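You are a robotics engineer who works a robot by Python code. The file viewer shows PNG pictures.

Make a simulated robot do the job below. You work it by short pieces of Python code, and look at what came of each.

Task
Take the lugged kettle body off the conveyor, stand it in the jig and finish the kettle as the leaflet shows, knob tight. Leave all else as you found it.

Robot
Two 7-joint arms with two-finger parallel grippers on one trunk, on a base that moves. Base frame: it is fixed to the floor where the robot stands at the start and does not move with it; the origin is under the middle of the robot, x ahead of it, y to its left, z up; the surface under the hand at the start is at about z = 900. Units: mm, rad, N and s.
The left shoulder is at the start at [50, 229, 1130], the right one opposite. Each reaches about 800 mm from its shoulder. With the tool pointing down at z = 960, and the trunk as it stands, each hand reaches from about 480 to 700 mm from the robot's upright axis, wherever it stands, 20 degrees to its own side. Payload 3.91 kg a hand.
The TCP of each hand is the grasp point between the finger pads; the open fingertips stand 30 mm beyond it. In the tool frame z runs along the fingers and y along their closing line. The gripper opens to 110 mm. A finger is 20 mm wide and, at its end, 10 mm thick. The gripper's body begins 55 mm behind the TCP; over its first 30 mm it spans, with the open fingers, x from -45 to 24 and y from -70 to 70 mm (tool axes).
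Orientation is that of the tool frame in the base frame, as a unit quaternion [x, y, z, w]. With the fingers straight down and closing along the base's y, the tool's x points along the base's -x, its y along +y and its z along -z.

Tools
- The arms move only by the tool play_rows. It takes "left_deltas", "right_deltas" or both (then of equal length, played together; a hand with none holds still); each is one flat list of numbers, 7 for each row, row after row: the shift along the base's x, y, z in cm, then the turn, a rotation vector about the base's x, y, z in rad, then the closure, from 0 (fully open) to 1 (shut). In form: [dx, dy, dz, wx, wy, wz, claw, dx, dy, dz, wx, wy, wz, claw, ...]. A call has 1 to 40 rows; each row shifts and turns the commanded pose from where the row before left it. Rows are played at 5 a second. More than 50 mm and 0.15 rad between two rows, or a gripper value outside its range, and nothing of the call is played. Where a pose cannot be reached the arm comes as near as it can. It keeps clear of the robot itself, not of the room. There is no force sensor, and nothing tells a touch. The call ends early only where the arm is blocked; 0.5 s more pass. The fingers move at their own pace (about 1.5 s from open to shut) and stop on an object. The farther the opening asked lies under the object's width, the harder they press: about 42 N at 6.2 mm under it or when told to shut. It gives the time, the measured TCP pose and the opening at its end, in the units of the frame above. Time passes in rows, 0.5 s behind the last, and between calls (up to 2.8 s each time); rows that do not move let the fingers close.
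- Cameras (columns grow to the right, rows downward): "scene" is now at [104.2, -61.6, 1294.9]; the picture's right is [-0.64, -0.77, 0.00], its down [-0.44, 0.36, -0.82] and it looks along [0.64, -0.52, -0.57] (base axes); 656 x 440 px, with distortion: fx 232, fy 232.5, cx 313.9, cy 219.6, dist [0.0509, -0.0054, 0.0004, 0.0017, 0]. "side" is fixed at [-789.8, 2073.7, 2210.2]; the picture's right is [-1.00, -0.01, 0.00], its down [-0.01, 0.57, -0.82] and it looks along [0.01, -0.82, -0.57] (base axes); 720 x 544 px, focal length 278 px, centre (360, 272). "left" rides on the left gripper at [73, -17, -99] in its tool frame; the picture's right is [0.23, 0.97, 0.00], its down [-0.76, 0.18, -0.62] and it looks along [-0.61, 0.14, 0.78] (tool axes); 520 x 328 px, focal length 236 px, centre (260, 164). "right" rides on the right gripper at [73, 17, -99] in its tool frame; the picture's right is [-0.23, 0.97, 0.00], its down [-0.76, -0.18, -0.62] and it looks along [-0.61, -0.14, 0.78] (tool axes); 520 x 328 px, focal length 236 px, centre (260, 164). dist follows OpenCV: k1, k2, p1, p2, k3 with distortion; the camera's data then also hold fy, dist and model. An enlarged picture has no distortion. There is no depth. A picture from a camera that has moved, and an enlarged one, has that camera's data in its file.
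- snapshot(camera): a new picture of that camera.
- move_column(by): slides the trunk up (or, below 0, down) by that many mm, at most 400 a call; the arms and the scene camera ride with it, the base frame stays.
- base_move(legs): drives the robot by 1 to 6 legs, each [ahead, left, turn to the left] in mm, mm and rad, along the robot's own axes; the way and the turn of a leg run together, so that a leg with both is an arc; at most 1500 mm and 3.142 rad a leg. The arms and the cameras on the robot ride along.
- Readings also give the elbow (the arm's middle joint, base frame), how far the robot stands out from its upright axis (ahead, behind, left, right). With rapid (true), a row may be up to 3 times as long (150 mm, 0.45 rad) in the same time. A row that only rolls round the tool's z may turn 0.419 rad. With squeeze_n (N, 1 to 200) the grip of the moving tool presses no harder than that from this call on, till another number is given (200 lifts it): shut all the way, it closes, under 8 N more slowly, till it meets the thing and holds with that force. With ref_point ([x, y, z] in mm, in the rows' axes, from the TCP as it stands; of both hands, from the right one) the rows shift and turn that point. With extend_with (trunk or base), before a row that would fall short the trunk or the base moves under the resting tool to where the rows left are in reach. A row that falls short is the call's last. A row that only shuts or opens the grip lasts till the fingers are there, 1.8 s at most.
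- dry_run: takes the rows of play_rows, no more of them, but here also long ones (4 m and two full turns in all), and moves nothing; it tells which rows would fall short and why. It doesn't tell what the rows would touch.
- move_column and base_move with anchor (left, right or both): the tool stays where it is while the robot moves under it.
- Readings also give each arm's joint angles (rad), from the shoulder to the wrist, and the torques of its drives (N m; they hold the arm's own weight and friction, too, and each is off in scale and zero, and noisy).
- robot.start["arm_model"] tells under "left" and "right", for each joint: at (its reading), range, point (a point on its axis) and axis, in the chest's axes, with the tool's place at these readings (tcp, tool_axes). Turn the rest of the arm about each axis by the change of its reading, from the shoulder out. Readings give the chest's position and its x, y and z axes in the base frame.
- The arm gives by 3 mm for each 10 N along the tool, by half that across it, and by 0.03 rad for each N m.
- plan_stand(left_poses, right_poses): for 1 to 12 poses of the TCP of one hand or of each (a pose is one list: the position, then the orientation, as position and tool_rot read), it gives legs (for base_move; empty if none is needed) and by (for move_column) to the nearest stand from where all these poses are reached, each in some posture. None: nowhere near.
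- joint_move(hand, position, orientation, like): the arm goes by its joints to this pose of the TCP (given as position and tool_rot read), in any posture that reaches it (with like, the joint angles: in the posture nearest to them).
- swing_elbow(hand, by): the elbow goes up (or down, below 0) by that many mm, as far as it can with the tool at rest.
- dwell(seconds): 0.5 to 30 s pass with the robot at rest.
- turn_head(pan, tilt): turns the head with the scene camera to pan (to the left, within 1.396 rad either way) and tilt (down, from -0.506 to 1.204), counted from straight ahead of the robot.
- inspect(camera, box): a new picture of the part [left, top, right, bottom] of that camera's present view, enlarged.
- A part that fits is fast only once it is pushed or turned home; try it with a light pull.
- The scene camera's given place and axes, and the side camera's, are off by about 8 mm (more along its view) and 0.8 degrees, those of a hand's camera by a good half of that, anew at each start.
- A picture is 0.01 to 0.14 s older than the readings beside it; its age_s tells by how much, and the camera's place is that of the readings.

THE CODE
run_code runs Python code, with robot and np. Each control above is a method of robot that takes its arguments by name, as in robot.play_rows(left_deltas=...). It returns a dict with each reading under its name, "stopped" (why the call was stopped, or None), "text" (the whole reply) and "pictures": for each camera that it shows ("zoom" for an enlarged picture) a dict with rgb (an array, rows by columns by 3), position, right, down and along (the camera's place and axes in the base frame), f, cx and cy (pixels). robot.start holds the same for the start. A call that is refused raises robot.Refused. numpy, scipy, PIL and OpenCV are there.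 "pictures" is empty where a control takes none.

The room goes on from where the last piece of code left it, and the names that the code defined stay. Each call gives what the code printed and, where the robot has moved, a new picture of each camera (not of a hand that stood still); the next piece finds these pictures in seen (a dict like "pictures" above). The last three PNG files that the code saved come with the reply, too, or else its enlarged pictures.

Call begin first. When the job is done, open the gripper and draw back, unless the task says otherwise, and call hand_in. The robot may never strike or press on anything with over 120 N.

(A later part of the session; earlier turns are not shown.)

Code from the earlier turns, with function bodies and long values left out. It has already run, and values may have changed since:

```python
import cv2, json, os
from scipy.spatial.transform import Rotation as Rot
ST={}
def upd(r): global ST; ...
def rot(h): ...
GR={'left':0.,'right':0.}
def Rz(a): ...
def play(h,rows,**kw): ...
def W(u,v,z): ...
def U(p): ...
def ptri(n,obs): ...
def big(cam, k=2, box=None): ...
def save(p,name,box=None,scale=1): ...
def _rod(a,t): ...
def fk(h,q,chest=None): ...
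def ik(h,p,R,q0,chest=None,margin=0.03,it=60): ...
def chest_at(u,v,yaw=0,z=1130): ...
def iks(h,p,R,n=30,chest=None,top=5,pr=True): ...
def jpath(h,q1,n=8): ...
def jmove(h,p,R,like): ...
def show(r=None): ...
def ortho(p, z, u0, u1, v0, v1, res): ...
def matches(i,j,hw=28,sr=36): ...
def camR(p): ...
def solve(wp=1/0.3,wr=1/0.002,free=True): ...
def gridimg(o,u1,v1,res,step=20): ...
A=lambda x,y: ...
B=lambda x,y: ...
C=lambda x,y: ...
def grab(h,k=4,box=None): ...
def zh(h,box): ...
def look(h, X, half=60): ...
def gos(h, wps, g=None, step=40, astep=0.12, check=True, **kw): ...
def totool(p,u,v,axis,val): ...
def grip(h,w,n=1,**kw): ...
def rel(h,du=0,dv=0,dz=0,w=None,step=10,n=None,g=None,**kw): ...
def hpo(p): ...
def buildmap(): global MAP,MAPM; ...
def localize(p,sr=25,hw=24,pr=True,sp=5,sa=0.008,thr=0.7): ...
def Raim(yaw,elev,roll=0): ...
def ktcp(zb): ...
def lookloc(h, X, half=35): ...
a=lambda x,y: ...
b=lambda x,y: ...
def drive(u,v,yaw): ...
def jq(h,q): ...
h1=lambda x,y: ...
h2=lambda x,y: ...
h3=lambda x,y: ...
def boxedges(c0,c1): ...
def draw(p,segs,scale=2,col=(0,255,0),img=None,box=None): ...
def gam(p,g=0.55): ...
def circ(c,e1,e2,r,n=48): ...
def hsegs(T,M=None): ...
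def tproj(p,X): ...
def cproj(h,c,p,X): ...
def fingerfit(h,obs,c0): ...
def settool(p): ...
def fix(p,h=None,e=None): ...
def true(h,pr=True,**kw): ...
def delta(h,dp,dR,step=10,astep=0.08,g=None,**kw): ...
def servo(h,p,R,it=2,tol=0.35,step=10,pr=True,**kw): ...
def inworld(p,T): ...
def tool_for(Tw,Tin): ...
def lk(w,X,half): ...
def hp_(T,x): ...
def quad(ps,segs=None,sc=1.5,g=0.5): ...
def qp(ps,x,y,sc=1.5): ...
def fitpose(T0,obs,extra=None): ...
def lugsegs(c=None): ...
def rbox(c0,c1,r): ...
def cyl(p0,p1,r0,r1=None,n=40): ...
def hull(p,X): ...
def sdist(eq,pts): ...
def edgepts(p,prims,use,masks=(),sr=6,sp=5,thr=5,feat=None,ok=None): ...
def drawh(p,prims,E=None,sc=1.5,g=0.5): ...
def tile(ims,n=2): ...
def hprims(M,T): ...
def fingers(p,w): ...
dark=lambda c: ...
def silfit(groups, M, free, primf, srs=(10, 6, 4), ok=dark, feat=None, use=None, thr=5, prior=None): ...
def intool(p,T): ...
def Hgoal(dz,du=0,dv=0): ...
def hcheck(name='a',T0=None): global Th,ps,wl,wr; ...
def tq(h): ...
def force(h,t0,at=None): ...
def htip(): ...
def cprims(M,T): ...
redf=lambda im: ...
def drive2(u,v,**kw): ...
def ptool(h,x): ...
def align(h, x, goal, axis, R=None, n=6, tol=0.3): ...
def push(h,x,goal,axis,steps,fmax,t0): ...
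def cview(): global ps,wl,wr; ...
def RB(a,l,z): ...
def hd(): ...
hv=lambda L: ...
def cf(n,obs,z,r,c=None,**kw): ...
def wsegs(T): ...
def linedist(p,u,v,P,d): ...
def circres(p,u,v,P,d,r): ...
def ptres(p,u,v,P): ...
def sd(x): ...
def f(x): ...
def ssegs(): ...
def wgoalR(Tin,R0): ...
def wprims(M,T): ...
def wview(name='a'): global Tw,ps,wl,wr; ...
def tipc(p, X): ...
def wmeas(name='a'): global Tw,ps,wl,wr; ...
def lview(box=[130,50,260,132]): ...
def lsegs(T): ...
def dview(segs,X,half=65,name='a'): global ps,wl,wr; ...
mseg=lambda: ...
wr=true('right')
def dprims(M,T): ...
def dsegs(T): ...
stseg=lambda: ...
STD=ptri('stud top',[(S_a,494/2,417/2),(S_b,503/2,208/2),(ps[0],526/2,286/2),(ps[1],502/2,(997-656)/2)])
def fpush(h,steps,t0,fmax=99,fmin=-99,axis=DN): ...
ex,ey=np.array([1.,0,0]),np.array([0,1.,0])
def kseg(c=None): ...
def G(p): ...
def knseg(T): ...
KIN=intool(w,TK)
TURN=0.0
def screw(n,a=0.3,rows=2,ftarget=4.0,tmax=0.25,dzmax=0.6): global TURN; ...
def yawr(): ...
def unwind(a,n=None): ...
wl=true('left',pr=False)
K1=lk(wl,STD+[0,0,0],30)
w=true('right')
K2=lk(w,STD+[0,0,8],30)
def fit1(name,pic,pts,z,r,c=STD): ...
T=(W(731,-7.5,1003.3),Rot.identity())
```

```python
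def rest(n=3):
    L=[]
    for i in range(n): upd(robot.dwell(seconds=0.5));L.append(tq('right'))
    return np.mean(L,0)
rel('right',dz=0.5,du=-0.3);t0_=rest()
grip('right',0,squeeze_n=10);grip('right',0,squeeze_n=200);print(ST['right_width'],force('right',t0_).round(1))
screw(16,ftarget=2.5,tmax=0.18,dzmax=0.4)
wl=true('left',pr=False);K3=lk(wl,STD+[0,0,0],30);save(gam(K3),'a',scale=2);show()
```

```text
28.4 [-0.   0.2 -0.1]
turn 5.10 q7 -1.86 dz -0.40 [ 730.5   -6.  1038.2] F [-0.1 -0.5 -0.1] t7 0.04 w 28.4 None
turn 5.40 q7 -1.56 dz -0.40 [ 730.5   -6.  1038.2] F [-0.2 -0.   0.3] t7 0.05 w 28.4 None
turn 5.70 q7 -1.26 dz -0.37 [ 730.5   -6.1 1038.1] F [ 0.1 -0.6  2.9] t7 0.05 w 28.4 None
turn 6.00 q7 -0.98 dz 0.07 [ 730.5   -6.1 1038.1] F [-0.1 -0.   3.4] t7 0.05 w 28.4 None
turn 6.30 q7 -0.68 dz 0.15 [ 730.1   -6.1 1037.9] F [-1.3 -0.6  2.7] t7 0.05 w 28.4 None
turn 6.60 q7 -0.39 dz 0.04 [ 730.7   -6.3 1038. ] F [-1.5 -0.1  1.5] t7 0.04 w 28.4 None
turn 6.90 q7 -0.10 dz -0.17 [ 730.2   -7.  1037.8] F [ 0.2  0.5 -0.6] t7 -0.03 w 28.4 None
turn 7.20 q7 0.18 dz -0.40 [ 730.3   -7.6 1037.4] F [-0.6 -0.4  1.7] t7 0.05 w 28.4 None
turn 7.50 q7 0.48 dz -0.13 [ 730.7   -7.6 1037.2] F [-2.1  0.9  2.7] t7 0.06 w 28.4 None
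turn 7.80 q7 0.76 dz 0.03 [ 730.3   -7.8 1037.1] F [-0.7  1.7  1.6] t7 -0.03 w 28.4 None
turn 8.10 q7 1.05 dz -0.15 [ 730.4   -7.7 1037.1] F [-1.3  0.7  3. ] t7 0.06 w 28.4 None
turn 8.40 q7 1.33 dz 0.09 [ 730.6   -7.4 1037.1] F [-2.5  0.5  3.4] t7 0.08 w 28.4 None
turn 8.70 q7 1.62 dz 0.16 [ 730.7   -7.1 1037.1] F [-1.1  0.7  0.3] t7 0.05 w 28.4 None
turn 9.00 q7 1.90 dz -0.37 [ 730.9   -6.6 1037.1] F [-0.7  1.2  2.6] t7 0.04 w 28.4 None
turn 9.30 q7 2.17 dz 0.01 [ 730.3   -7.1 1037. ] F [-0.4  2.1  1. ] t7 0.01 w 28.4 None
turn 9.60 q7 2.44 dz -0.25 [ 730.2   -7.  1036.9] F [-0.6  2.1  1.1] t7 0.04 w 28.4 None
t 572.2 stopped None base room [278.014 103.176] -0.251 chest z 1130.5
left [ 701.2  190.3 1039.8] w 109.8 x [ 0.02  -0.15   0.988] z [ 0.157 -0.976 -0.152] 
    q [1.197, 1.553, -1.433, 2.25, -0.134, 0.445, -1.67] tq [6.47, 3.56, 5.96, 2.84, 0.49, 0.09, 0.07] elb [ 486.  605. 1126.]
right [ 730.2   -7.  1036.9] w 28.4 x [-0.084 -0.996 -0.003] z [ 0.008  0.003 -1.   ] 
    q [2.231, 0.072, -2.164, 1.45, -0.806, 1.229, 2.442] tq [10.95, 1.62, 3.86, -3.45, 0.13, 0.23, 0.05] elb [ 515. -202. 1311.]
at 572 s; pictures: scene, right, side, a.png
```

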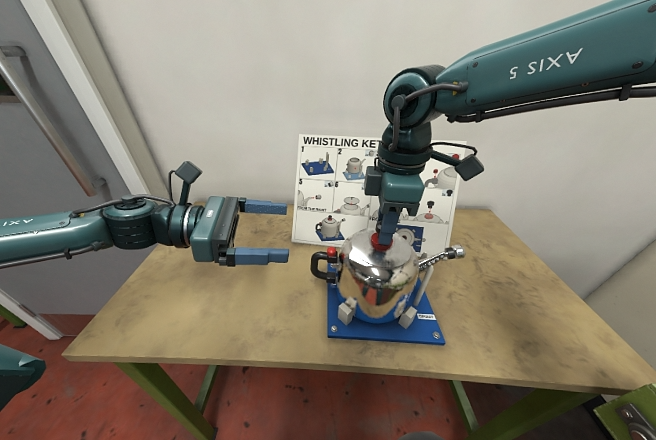

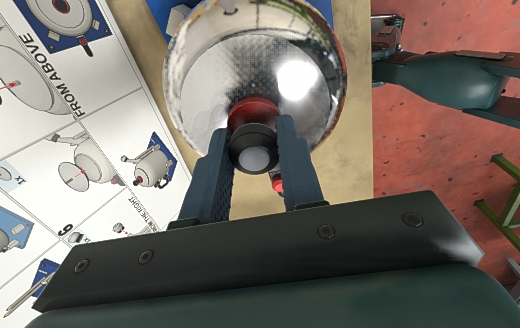

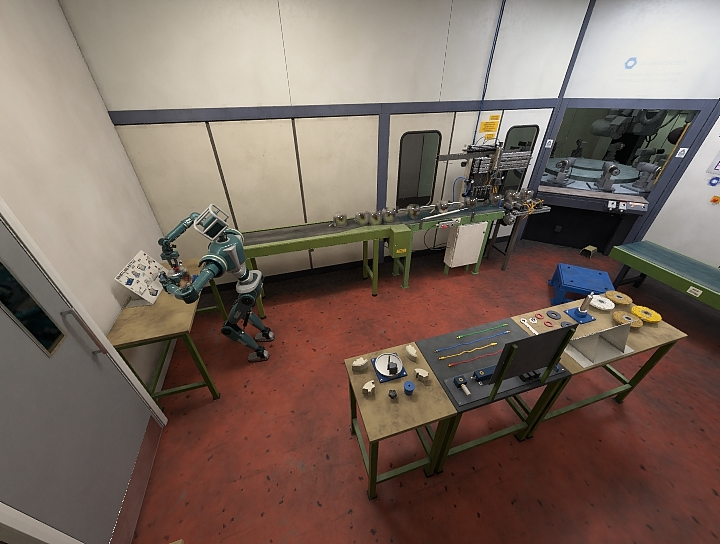

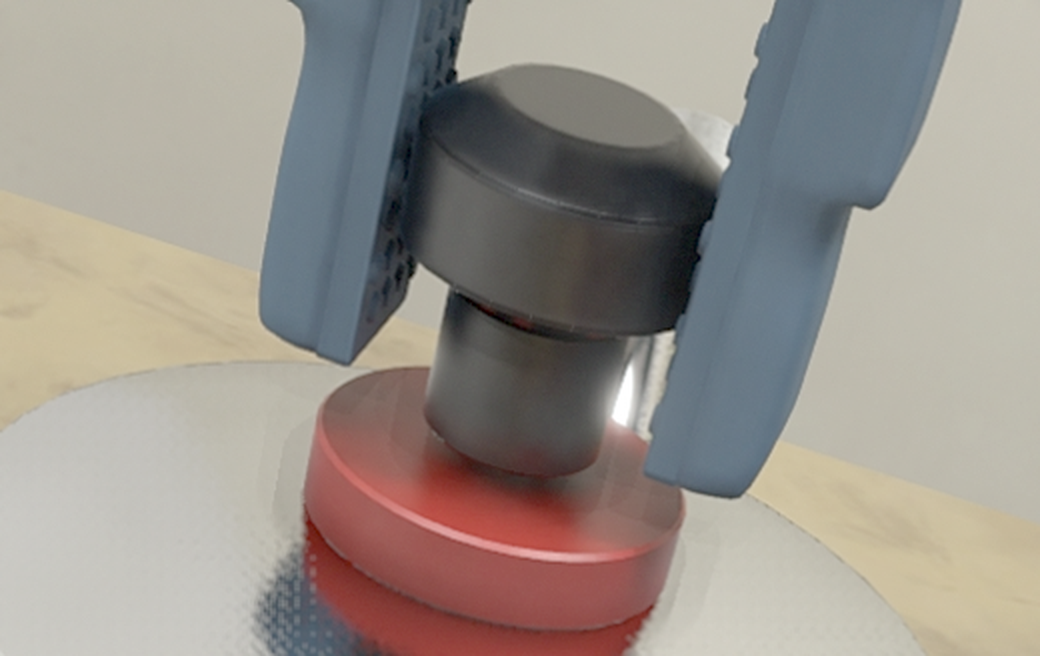

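```python
KS=[K1,K3]
def stroke(n=16,**kw):
    global t0_,wl
    grip('right',46)
    a=(-yawr())%(2*np.pi);a=a if a<5.6 else a-2*np.pi
    unwind(a);rel('right',dz=0.7);t0_=rest(2)
    w=true('right',pr=False);print('regrip at',U(w['tcp']).round(1),round(yawr(),2))
    grip('right',0,squeeze_n=10);grip('right',0,squeeze_n=200);print(ST['right_width'],force('right',t0_).round(1))
    T0=TURN;screw(n,**{**dict(ftarget=2.5,tmax=0.15,dzmax=0.4),**kw})
    wl=true('left',pr=False);KS.append(lk(wl,STD+[0,0,0],30))
    return TURN-T0>n*0.3-0.01 and abs(tq('right')[6]-t0_[6])<0.15
ok=stroke()
if ok: ok=stroke()
save(tile([cv2.resize(gam(k)['rgb'],None,fx=2,fy=2,interpolation=cv2.INTER_CUBIC) for k in KS[-2:]],1),'a');show()
```

```text
regrip at [ 730.6   -7.8 1036.9] 0.0
28.4 [ 0.   1.3 -0.1]
turn 9.90 q7 -1.85 dz -0.40 [ 730.5   -6.1 1037. ] F [-0.1 -0.5  2.8] t7 0.05 w 28.4 None
turn 10.20 q7 -1.56 dz 0.05 [ 730.4   -6.3 1036.9] F [-0.4 -0.8  2.9] t7 0.05 w 28.4 None
turn 10.50 q7 -1.26 dz 0.07 [ 730.3   -6.3 1036.9] F [-0.2 -3.2  0.4] t7 0.00 w 28.4 None
turn 10.80 q7 -0.97 dz -0.36 [ 730.8   -6.5 1037. ] F [ 0.  -2.6  2.1] t7 0.04 w 28.4 None
turn 11.10 q7 -0.68 dz -0.07 [ 730.7   -6.5 1037. ] F [-0.3 -2.3  1. ] t7 0.06 w 28.4 None
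turn 11.40 q7 -0.38 dz -0.26 [ 730.3   -6.9 1036.9] F [-0.4 -1.3  2.7] t7 0.06 w 28.4 None
turn 11.70 q7 -0.10 dz 0.03 [ 730.4   -6.6 1036.9] F [-2.5 -0.7  2.7] t7 0.06 w 28.4 None
turn 12.00 q7 0.19 dz 0.03 [ 730.3   -6.3 1036.8] F [-3.  -1.2  3.2] t7 0.04 w 28.4 None
turn 12.30 q7 0.48 dz 0.12 [ 730.5   -6.7 1036.9] F [-2.2  1.9  0.5] t7 0.05 w 28.4 None
turn 12.60 q7 0.77 dz -0.34 [ 730.4   -6.3 1036.7] F [-2.9  1.1  2.4] t7 0.06 w 28.4 None
turn 12.90 q7 1.05 dz -0.02 [ 730.4   -7.1 1036.2] F [-2.1  1.8  2.4] t7 -0.02 w 28.4 None
turn 13.20 q7 1.33 dz -0.02 [ 731.1   -7.3 1036.6] F [-1.2  2.6  2.7] t7 0.05 w 28.4 None
turn 13.50 q7 1.62 dz 0.04 [ 730.7   -7.8 1036.9] F [-0.8  2.   3. ] t7 0.06 w 28.4 None
turn 13.80 q7 1.90 dz 0.09 [ 730.4   -7.4 1037. ] F [ 0.1 -0.5  3.1] t7 0.05 w 28.4 None
turn 14.10 q7 2.18 dz 0.09 [ 730.5   -7.  1036.5] F [-0.8 -0.5  3.1] t7 0.05 w 28.4 None
turn 14.40 q7 2.44 dz 0.10 [ 730.5   -7.1 1036.4] F [-0.1  0.8  0.3] t7 -0.01 w 28.4 None
regrip at [ 730.6   -7.6 1036.9] -0.0
28.4 [ 0.1 -1.  -0.4]
turn 14.70 q7 -1.85 dz -0.40 [ 731.5   -8.2 1037.4] F [-0.1 -1.2  3. ] t7 0.04 w 28.4 None
turn 15.00 q7 -1.56 dz 0.08 [ 731.6   -8.  1037.4] F [ 0.4 -1.3  2.7] t7 0.03 w 28.4 None
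turn 15.30 q7 -1.26 dz 0.04 [ 730.4   -7.6 1036.3] F [ 2.1 -0.7  3. ] t7 0.04 w 28.4 None
turn 15.60 q7 -0.97 dz 0.08 [ 730.8   -7.5 1036.2] F [ 0.5 -0.7  3.1] t7 0.03 w 28.4 None
turn 15.90 q7 -0.68 dz 0.09 [ 731.    -7.5 1036.1] F [ 0.5 -0.1  1.1] t7 0.06 w 28.4 None
turn 16.20 q7 -0.39 dz -0.23 [ 730.6   -7.3 1036.1] F [1.8 0.6 2.3] t7 0.06 w 28.4 None
turn 16.50 q7 -0.09 dz -0.03 [ 730.6   -7.2 1036. ] F [ 0.3 -0.4  3.4] t7 0.04 w 28.4 None
turn 16.80 q7 0.20 dz 0.15 [ 730.6   -7.3 1036. ] F [0.1 0.1 0.6] t7 0.04 w 28.4 None
turn 17.10 q7 0.49 dz -0.32 [ 730.4   -7.5 1036. ] F [1.6 0.4 3.3] t7 0.07 w 28.4 None
turn 17.40 q7 0.77 dz 0.13 [ 730.4   -7.6 1035.9] F [0.1 1.  0.4] t7 0.04 w 28.4 None
turn 17.70 q7 1.06 dz -0.35 [ 730.5   -7.7 1035.8] F [-0.7  0.2  2.4] t7 0.04 w 28.4 None
turn 18.00 q7 1.34 dz -0.02 [ 730.3   -8.  1035.8] F [0.2 0.1 1.6] t7 0.04 w 28.4 None
turn 18.30 q7 1.63 dz -0.14 [ 730.3   -7.8 1035.8] F [-0.5 -0.9  2.2] t7 0.07 w 28.4 None
turn 18.60 q7 1.90 dz -0.05 [ 730.    -7.5 1035.8] F [-0.8 -1.2  2.6] t7 0.06 w 28.4 None
turn 18.90 q7 2.19 dz 0.02 [ 729.7   -6.4 1035.7] F [-1.5 -1.1  2.7] t7 0.06 w 28.4 None
turn 19.20 q7 2.46 dz 0.03 [ 730.    -6.2 1035.6] F [-3.2 -0.1  3.1] t7 0.04 w 28.4 None
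t 611.4 stopped None base room [278.044 103.271] -0.251 chest z 1132.0
left [ 699.8  188.6 1039.5] w 109.8 x [ 0.02  -0.15   0.988] z [ 0.16  -0.975 -0.152] 
    q [1.194, 1.552, -1.436, 2.248, -0.126, 0.443, -1.686] tq [6.48, 3.54, 6.16, 2.82, 0.51, 0.12, 0.06] elb [ 487.  603. 1128.]
right [ 730.    -6.2 1035.6] w 28.4 x [-0.09  -0.996 -0.003] z [-0.002  0.003 -1.   ] 
    q [2.199, 0.082, -2.135, 1.44, -0.838, 1.253, 2.457] tq [11.66, 1.25, 4.29, -3.09, -0.04, -0.46, 0.05] elb [ 517. -205. 1306.]
at 611 s; pictures: scene, side, a.png
```

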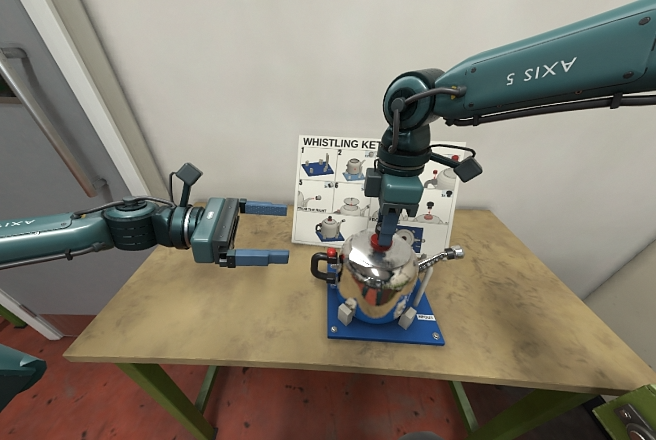

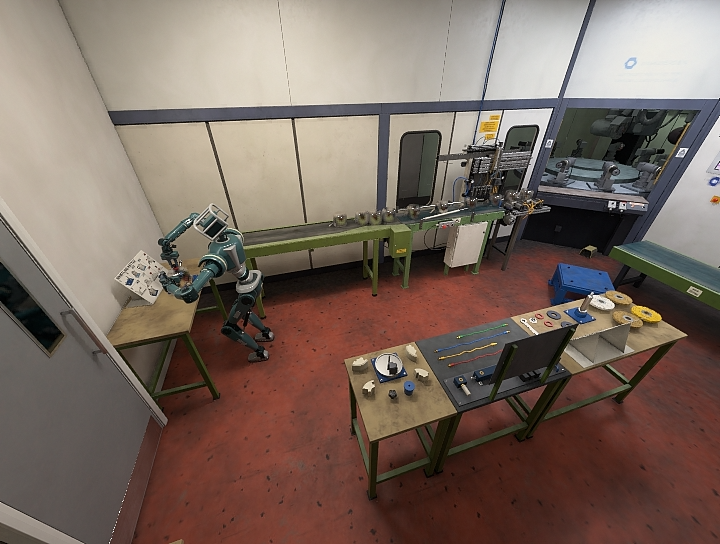

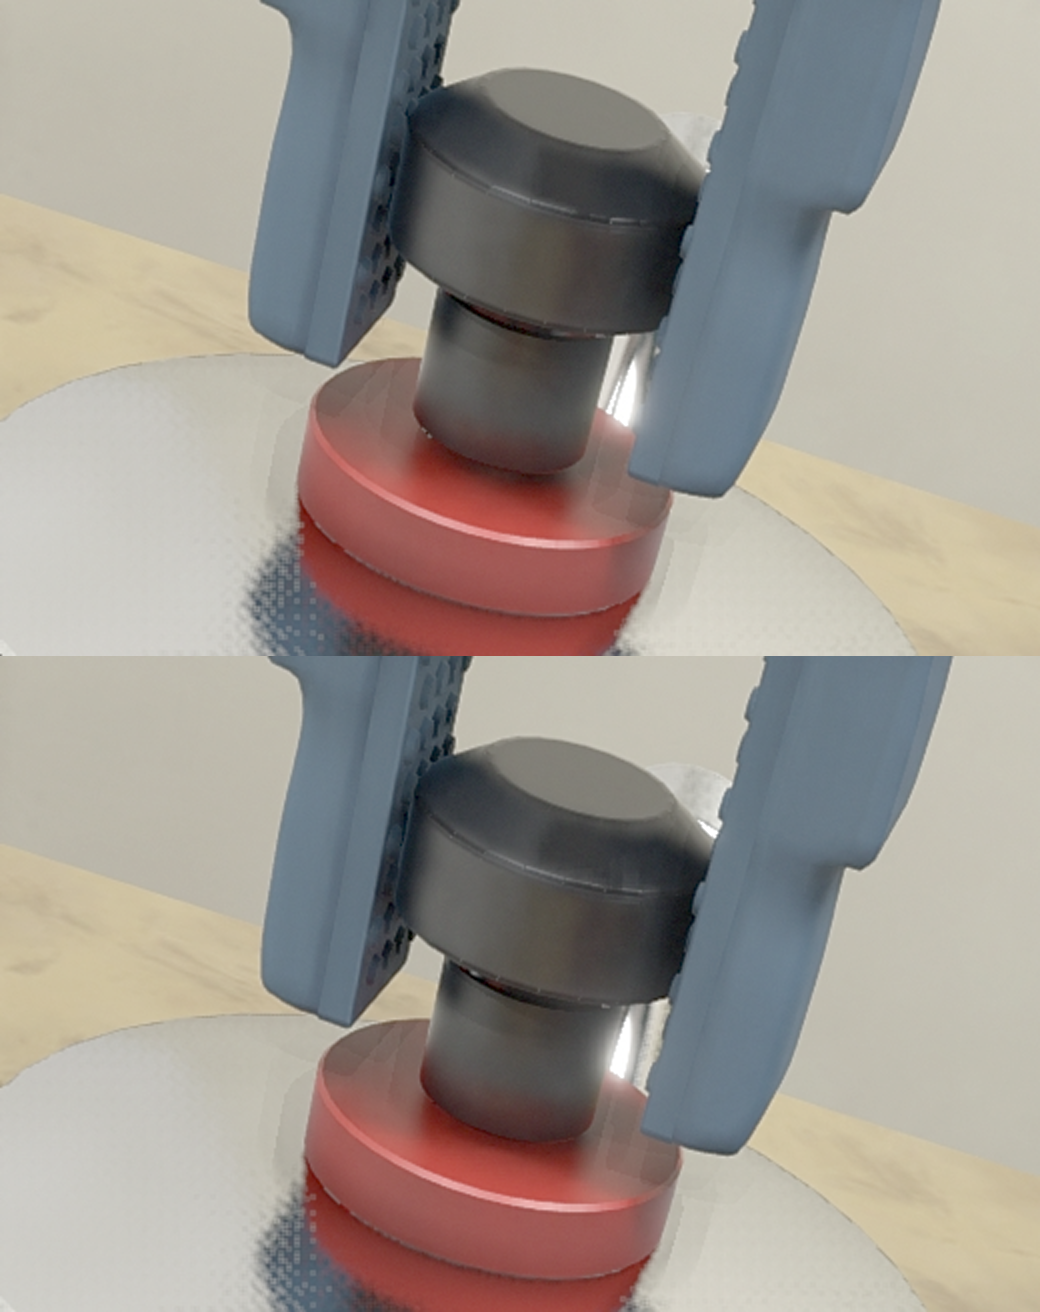

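```python
ok=stroke(24,a=0.2,tmax=0.15)
save(tile([cv2.resize(gam(k)['rgb'],None,fx=2,fy=2,interpolation=cv2.INTER_CUBIC) for k in KS[-2:]],1),'a');show()
```

```text
regrip at [ 730.4   -7.6 1036.3] 0.0
28.0 [0.  0.1 0. ]
turn 19.40 q7 -1.95 dz -0.40 [ 731.4   -7.6 1034.9] F [ 0.  -0.5  0.7] t7 0.04 w 28.0 None
turn 19.60 q7 -1.76 dz -0.30 [ 731.3   -7.6 1034.9] F [ 0.3 -0.4  2.5] t7 0.01 w 28.0 None
turn 19.80 q7 -1.56 dz -0.01 [ 731.3   -7.6 1034.9] F [ 0.  -1.6  2.9] t7 0.06 w 28.0 None
turn 20.00 q7 -1.36 dz 0.06 [ 731.3   -7.6 1034.8] F [-0.1 -1.3  3.3] t7 0.04 w 28.0 None
turn 20.20 q7 -1.16 dz 0.13 [ 731.2   -7.7 1034.8] F [ 0.1 -0.3  3.1] t7 0.07 w 28.0 None
turn 20.40 q7 -0.96 dz 0.11 [ 731.1   -7.7 1034.8] F [-0.1 -1.2  3.4] t7 0.04 w 28.0 None
turn 20.60 q7 -0.77 dz 0.15 [ 731.1   -7.6 1034.8] F [-0.3 -1.5  0.4] t7 0.05 w 28.0 None
turn 20.80 q7 -0.58 dz -0.34 [ 731.    -7.7 1034.7] F [-0.1 -0.6  2.5] t7 0.05 w 28.0 None
turn 21.00 q7 -0.39 dz -0.00 [ 731.    -7.8 1034.7] F [0.4 0.2 3.4] t7 0.06 w 28.0 None
turn 21.20 q7 -0.18 dz 0.14 [ 730.9   -7.6 1034.6] F [-0.1 -0.2  2.7] t7 0.05 w 28.0 None
turn 21.40 q7 0.01 dz 0.04 [ 730.9   -7.4 1034.7] F [-0.  -1.8  3.1] t7 0.03 w 28.0 None
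turn 21.60 q7 0.20 dz 0.10 [ 730.9   -7.5 1034.6] F [-0.4 -2.   3.1] t7 0.04 w 28.0 None
turn 21.80 q7 0.39 dz 0.10 [ 730.8   -7.4 1034.5] F [-0.2 -0.4  3.2] t7 0.07 w 28.0 None
turn 22.00 q7 0.58 dz 0.12 [ 730.8   -7.5 1034.5] F [-0.5 -1.   0.6] t7 0.04 w 28.0 None
turn 22.20 q7 0.78 dz -0.31 [ 730.7   -7.4 1034.5] F [-0.7  1.3  0.3] t7 0.04 w 28.0 None
turn 22.40 q7 0.97 dz -0.37 [ 730.7   -7.3 1034.4] F [-0.7  1.4  2.1] t7 0.05 w 28.0 None
turn 22.60 q7 1.16 dz -0.06 [ 730.7   -7.3 1034.4] F [-0.3  1.1 -0.1] t7 0.03 w 28.0 None
turn 22.80 q7 1.34 dz -0.40 [ 730.9   -6.5 1036.2] F [-1.8  0.5  2.5] t7 0.06 w 28.0 None
turn 23.00 q7 1.54 dz 0.01 [ 730.9   -6.5 1036.1] F [-0.9  0.6  2.8] t7 0.04 w 28.0 None
turn 23.20 q7 1.73 dz 0.05 [ 730.8   -6.4 1036.1] F [-1.1  1.8  1.8] t7 0.04 w 28.0 None
turn 23.40 q7 1.91 dz -0.12 [ 730.9   -6.4 1036.1] F [-0.7  1.4  2.8] t7 0.03 w 28.0 None
turn 23.60 q7 2.10 dz 0.06 [ 730.7   -6.3 1036.1] F [-1.   1.9  2.5] t7 0.05 w 28.0 None
turn 23.80 q7 2.28 dz -0.01 [ 731.2   -6.4 1036. ] F [-1.3  2.1  2.2] t7 0.06 w 28.0 None
turn 24.00 q7 2.47 dz -0.05 [ 731.1   -7.  1036.1] F [-1.6  3.4  3.3] t7 0.05 w 28.0 None
t 636.5 stopped None base room [278.014 103.176] -0.251 chest z 1132.2
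left [ 700.1  188.8 1039.3] w 109.8 x [ 0.02  -0.15   0.988] z [ 0.157 -0.976 -0.152] 
    q [1.196, 1.552, -1.435, 2.248, -0.129, 0.443, -1.679] tq [6.57, 3.68, 6.14, 2.73, 0.5, 0.07, 0.06] elb [ 485.  605. 1124.]
right [ 731.1   -7.  1036.1] w 28.0 x [-0.092 -0.996 -0.007] z [ 0.     0.007 -1.   ] 
    q [2.192, 0.089, -2.124, 1.44, -0.848, 1.258, 2.466] tq [11.76, 2.06, 3.2, -2.76, -0.3, 0.22, 0.07] elb [ 522. -207. 1302.]
at 636 s; pictures: scene, side, a.png
```

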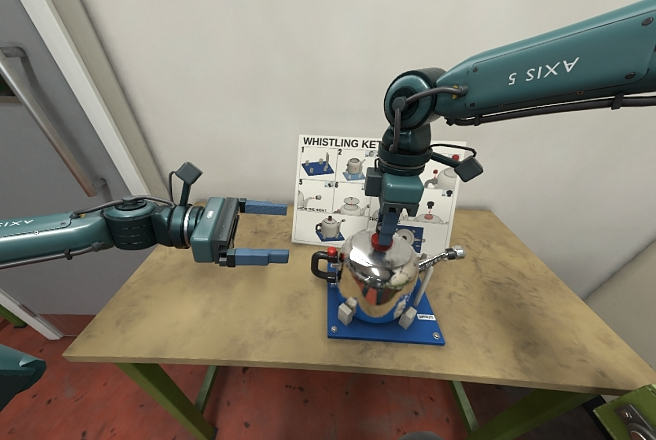

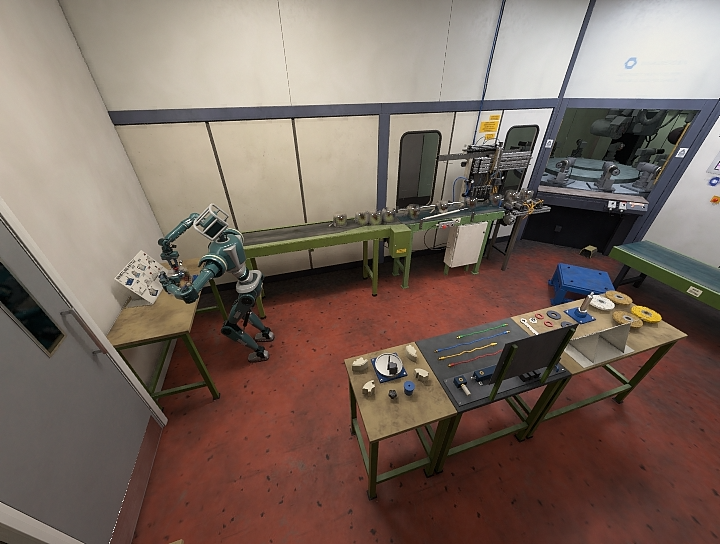

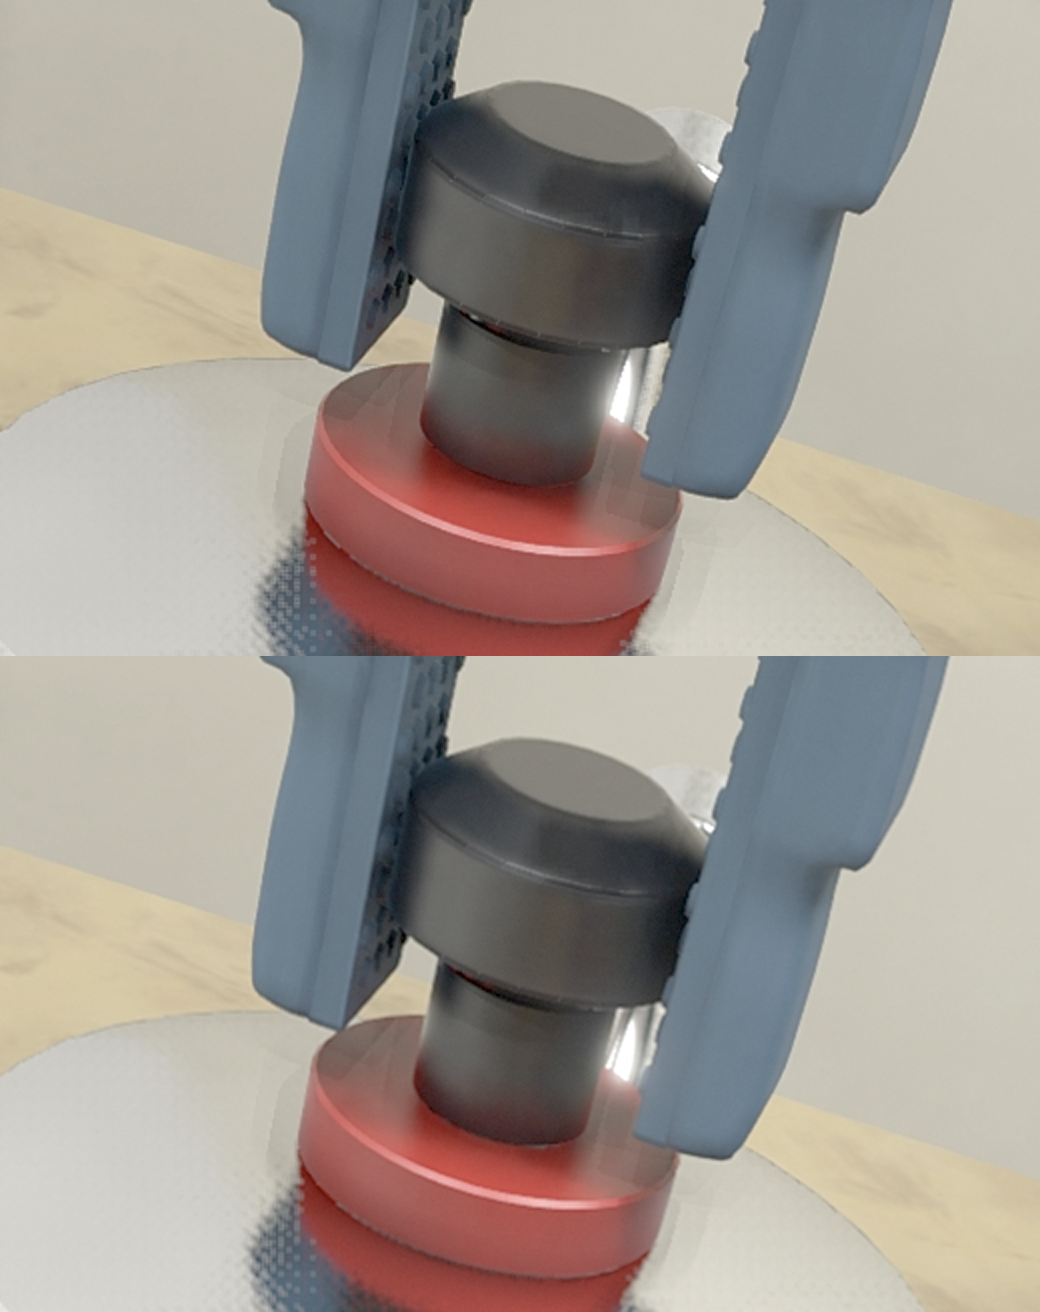

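```python
ok=stroke(24,a=0.2,tmax=0.15)
save(tile([cv2.resize(gam(k)['rgb'],None,fx=2,fy=2,interpolation=cv2.INTER_CUBIC) for k in KS[-2:]],1),'a');show()
```

```text
regrip at [ 730.2   -7.5 1035.2] 0.0
28.3 [0.  0.1 0.2]
turn 24.20 q7 -1.95 dz -0.39 [ 730.3   -6.8 1035.5] F [0.2 0.4 2.9] t7 0.05 w 28.3 None
turn 24.40 q7 -1.75 dz 0.06 [ 730.3   -6.7 1035.5] F [0.1 0.1 2.3] t7 0.05 w 28.3 None
turn 24.60 q7 -1.56 dz -0.03 [ 730.3   -6.7 1035.5] F [0.2 0.7 3. ] t7 0.08 w 28.3 None
turn 24.80 q7 -1.36 dz 0.08 [ 730.3   -6.6 1035.5] F [-0.   0.6  0.6] t7 0.09 w 28.3 None
turn 25.00 q7 -1.16 dz -0.32 [ 730.4   -6.6 1035.4] F [0.3 1.3 2.8] t7 0.11 w 28.3 None
turn 25.20 q7 -0.97 dz 0.06 [ 732.2   -6.6 1034.8] F [2.3 0.8 2.4] t7 0.13 w 28.3 None
turn 25.40 q7 -0.77 dz -0.01 [ 732.2   -6.5 1034.7] F [ 2.7  1.2 -0.1] t7 0.11 w 28.3 None
turn 25.60 q7 -0.58 dz -0.40 [ 732.1   -6.4 1034.7] F [2.4 0.8 2. ] t7 0.18 w 28.3 None
t 650.6 stopped None base room [278.014 103.176] -0.251 chest z 1130.8
left [ 700.4  188.6 1039.2] w 109.8 x [ 0.021 -0.151  0.988] z [ 0.16  -0.975 -0.153] 
    q [1.199, 1.553, -1.431, 2.25, -0.136, 0.445, -1.665] tq [6.52, 3.61, 6.05, 2.84, 0.49, 0.09, 0.07] elb [ 483.  602. 1126.]
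right [ 732.1   -6.4 1034.7] w 28.3 x [ 0.023  1.    -0.003] z [ 0.002 -0.003 -1.   ] 
    q [1.913, 0.188, -1.728, 1.442, -1.23, 1.531, -0.579] tq [12.12, 0.89, 5.47, -1.56, 0.45, 0.34, 0.19] elb [ 544. -242. 1231.]
at 651 s; pictures: scene, right, side, a.png
```

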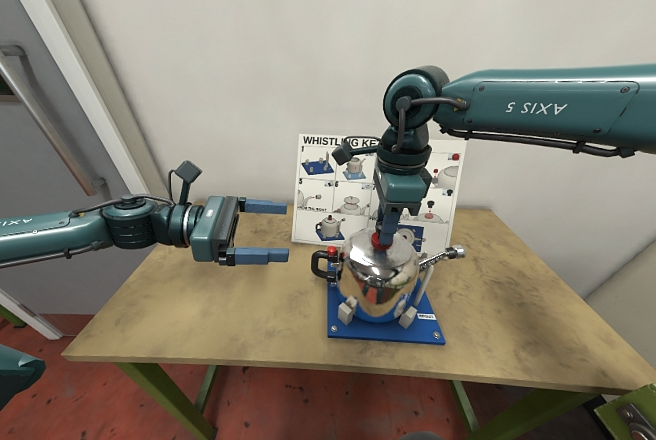

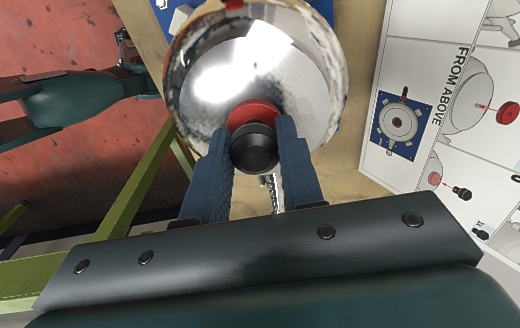

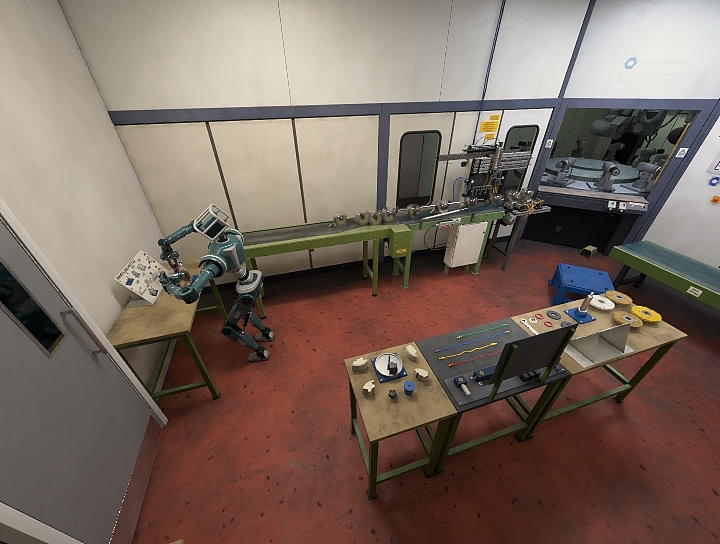

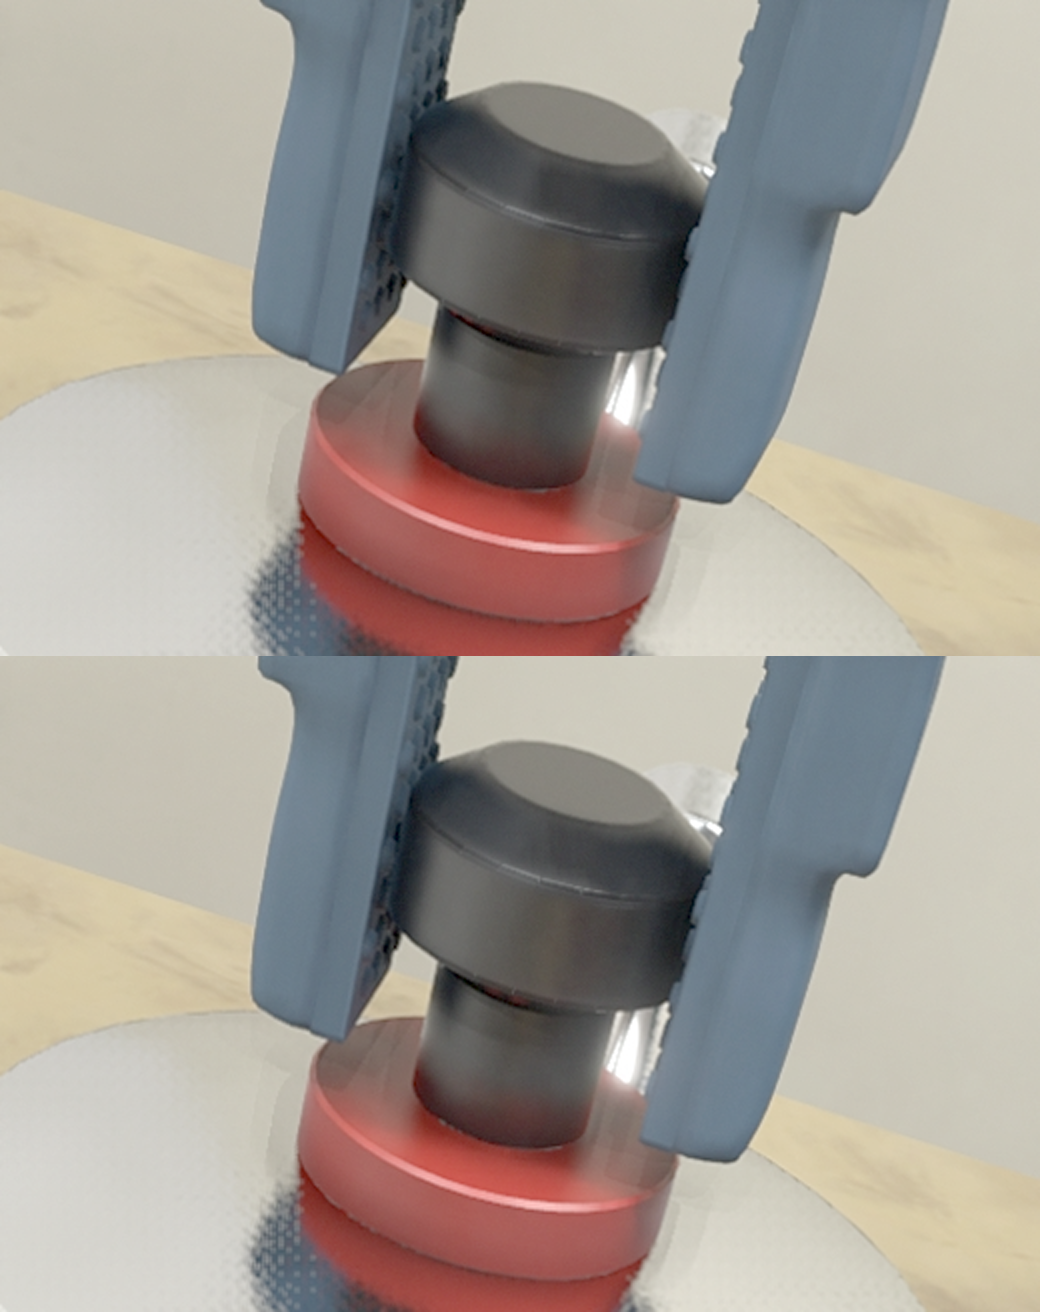

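```python
screw(10,a=0.1,rows=2,ftarget=3,tmax=0.42,dzmax=0.3)
dview(lambda:[],STD+[0,0,0],40);show()
```

```text
turn 25.70 q7 -0.48 dz -0.16 [ 732.4   -6.4 1034.7] F [1.9 0.7 1.7] t7 0.17 w 28.3 None
turn 25.80 q7 -0.39 dz -0.22 [ 732.3   -6.4 1034.7] F [1.  0.4 3.3] t7 0.17 w 28.3 None
turn 25.90 q7 -0.29 dz 0.05 [ 732.2   -6.4 1034.7] F [2.9 0.7 3.8] t7 0.18 w 28.3 None
turn 26.00 q7 -0.19 dz 0.13 [ 732.4   -6.4 1034.7] F [0.9 0.3 3.3] t7 0.22 w 28.3 None
turn 26.10 q7 -0.10 dz 0.04 [ 732.4   -6.4 1034.7] F [ 0.5 -0.   3.3] t7 0.20 w 28.3 None
turn 26.20 q7 -0.00 dz 0.04 [ 732.5   -6.5 1034.6] F [0.8 0.2 3.1] t7 0.22 w 28.3 None
turn 26.30 q7 0.09 dz 0.02 [ 732.5   -6.5 1034.6] F [ 0.7 -0.2  3.3] t7 0.24 w 28.3 None
turn 26.40 q7 0.19 dz 0.05 [ 732.5   -6.5 1034.6] F [ 0.3 -0.2  3.7] t7 0.27 w 28.3 None
turn 26.50 q7 0.29 dz 0.12 [ 732.6   -6.5 1034.6] F [ 0.4 -0.1  3.8] t7 0.28 w 28.3 None
turn 26.60 q7 0.39 dz 0.13 [ 732.4   -6.5 1034.7] F [2.6 0.2 1.4] t7 0.28 w 28.3 None
t 656.9 stopped None base room [278.044 103.271] -0.251 chest z 1132.9
left [ 700.5  188.7 1039.2] w 109.8 x [ 0.021 -0.149  0.989] z [ 0.162 -0.975 -0.151] 
    q [1.194, 1.552, -1.436, 2.248, -0.129, 0.443, -1.681] tq [6.87, 3.61, 6.24, 2.69, 0.5, 0.09, 0.07] elb [ 487.  605. 1127.]
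right [ 732.4   -6.5 1034.7] w 28.3 x [ 0.849  0.529 -0.003] z [-0.002 -0.002 -1.   ] 
    q [1.976, 0.175, -1.822, 1.438, -1.15, 1.464, 0.386] tq [12.76, 0.53, 5.57, -1.42, 0.54, 0.28, 0.29] elb [ 540. -235. 1251.]
at 657 s; pictures: scene, right, side, a.png
```

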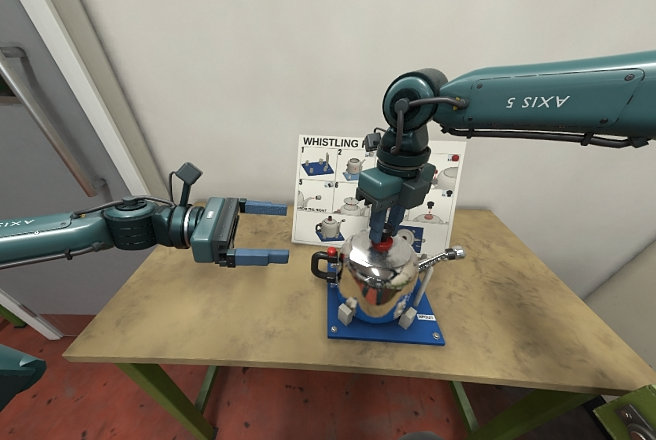

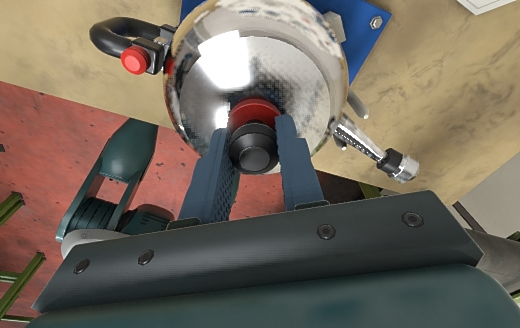

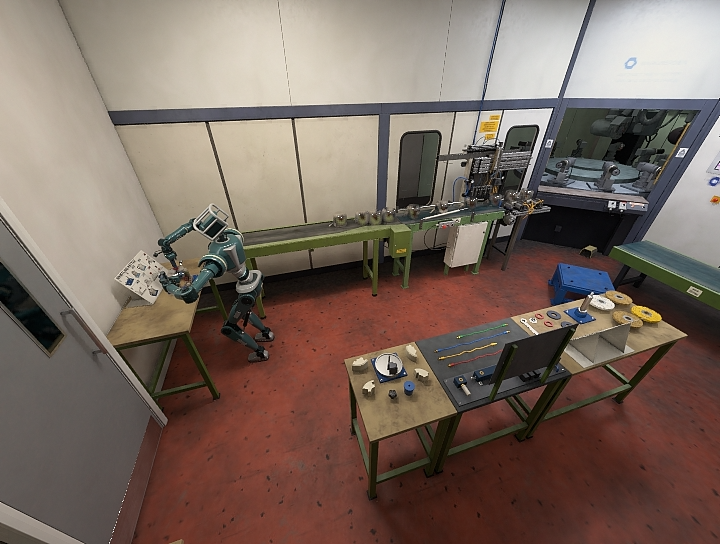

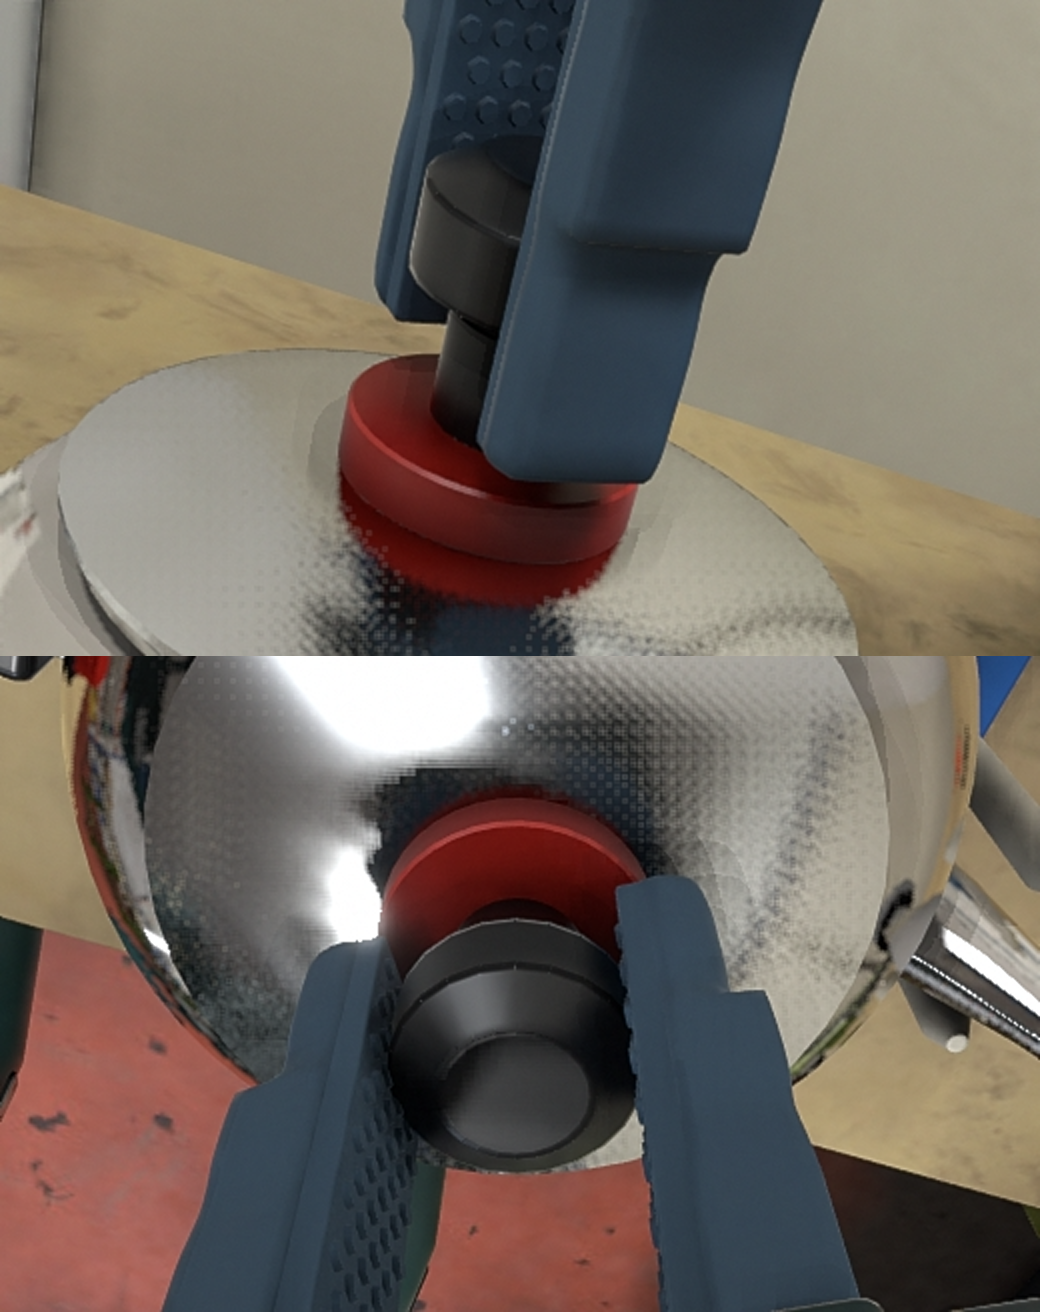

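```python
screw(12,a=0.1,rows=2,ftarget=3,tmax=0.45,dzmax=0.3)
dview(lambda:[],STD+[0,0,0],40);show()
```

```text
turn 26.70 q7 0.48 dz -0.27 [ 732.3   -6.5 1034.7] F [2.8 0.2 2.9] t7 0.30 w 28.3 None
turn 26.80 q7 0.58 dz -0.02 [ 732.5   -6.6 1034.6] F [1.4 0.4 2.9] t7 0.33 w 28.3 None
turn 26.90 q7 0.67 dz -0.01 [ 732.6   -6.6 1034.6] F [ 0.3 -0.1  3.5] t7 0.35 w 28.3 None
turn 27.00 q7 0.77 dz 0.09 [ 732.6   -6.6 1034.6] F [ 0.4 -0.6  3.4] t7 0.33 w 28.3 None
turn 27.10 q7 0.85 dz 0.07 [ 732.5   -6.7 1034.6] F [2.4 0.3 5.3] t7 0.37 w 28.3 None
turn 27.20 q7 0.95 dz 0.30 [ 732.5   -6.8 1034.6] F [2.2 0.5 3. ] t7 0.33 w 28.3 None
turn 27.30 q7 1.05 dz 0.00 [ 732.5   -6.8 1034.6] F [ 1.8 -0.7  3. ] t7 0.33 w 28.3 None
turn 27.40 q7 1.14 dz 0.00 [ 732.6   -6.7 1034.6] F [ 2.3 -1.2  2.6] t7 0.37 w 28.3 None
turn 27.50 q7 1.24 dz -0.06 [ 732.5   -6.8 1034.6] F [2.3 0.7 3.3] t7 0.41 w 28.3 None
turn 27.60 q7 1.33 dz 0.06 [ 732.4   -6.9 1034.6] F [1.6 0.9 1.4] t7 0.34 w 28.3 None
turn 27.70 q7 1.43 dz -0.27 [ 732.5   -6.9 1034.6] F [2.1 0.4 2.4] t7 0.37 w 28.3 None
turn 27.80 q7 1.52 dz -0.10 [ 732.5   -6.9 1034.6] F [2.  1.3 2.9] t7 0.36 w 28.3 None
t 664.8 stopped None base room [278.014 103.176] -0.251 chest z 1130.9
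left [ 700.3  188.6 1039.3] w 109.8 x [ 0.02  -0.148  0.989] z [ 0.159 -0.976 -0.15 ] 
    q [1.199, 1.553, -1.433, 2.25, -0.134, 0.445, -1.669] tq [6.56, 3.41, 5.92, 2.74, 0.5, 0.08, 0.07] elb [ 485.  606. 1122.]
right [ 732.5   -6.9 1034.6] w 28.3 x [ 0.803 -0.596 -0.002] z [-0.001  0.003 -1.   ] 
    q [2.084, 0.145, -1.967, 1.44, -1.011, 1.361, 1.522] tq [11.57, 1.04, 4.35, -1.92, 0.46, 0.4, 0.37] elb [ 532. -227. 1273.]
at 665 s; pictures: scene, right, side, a.png
```

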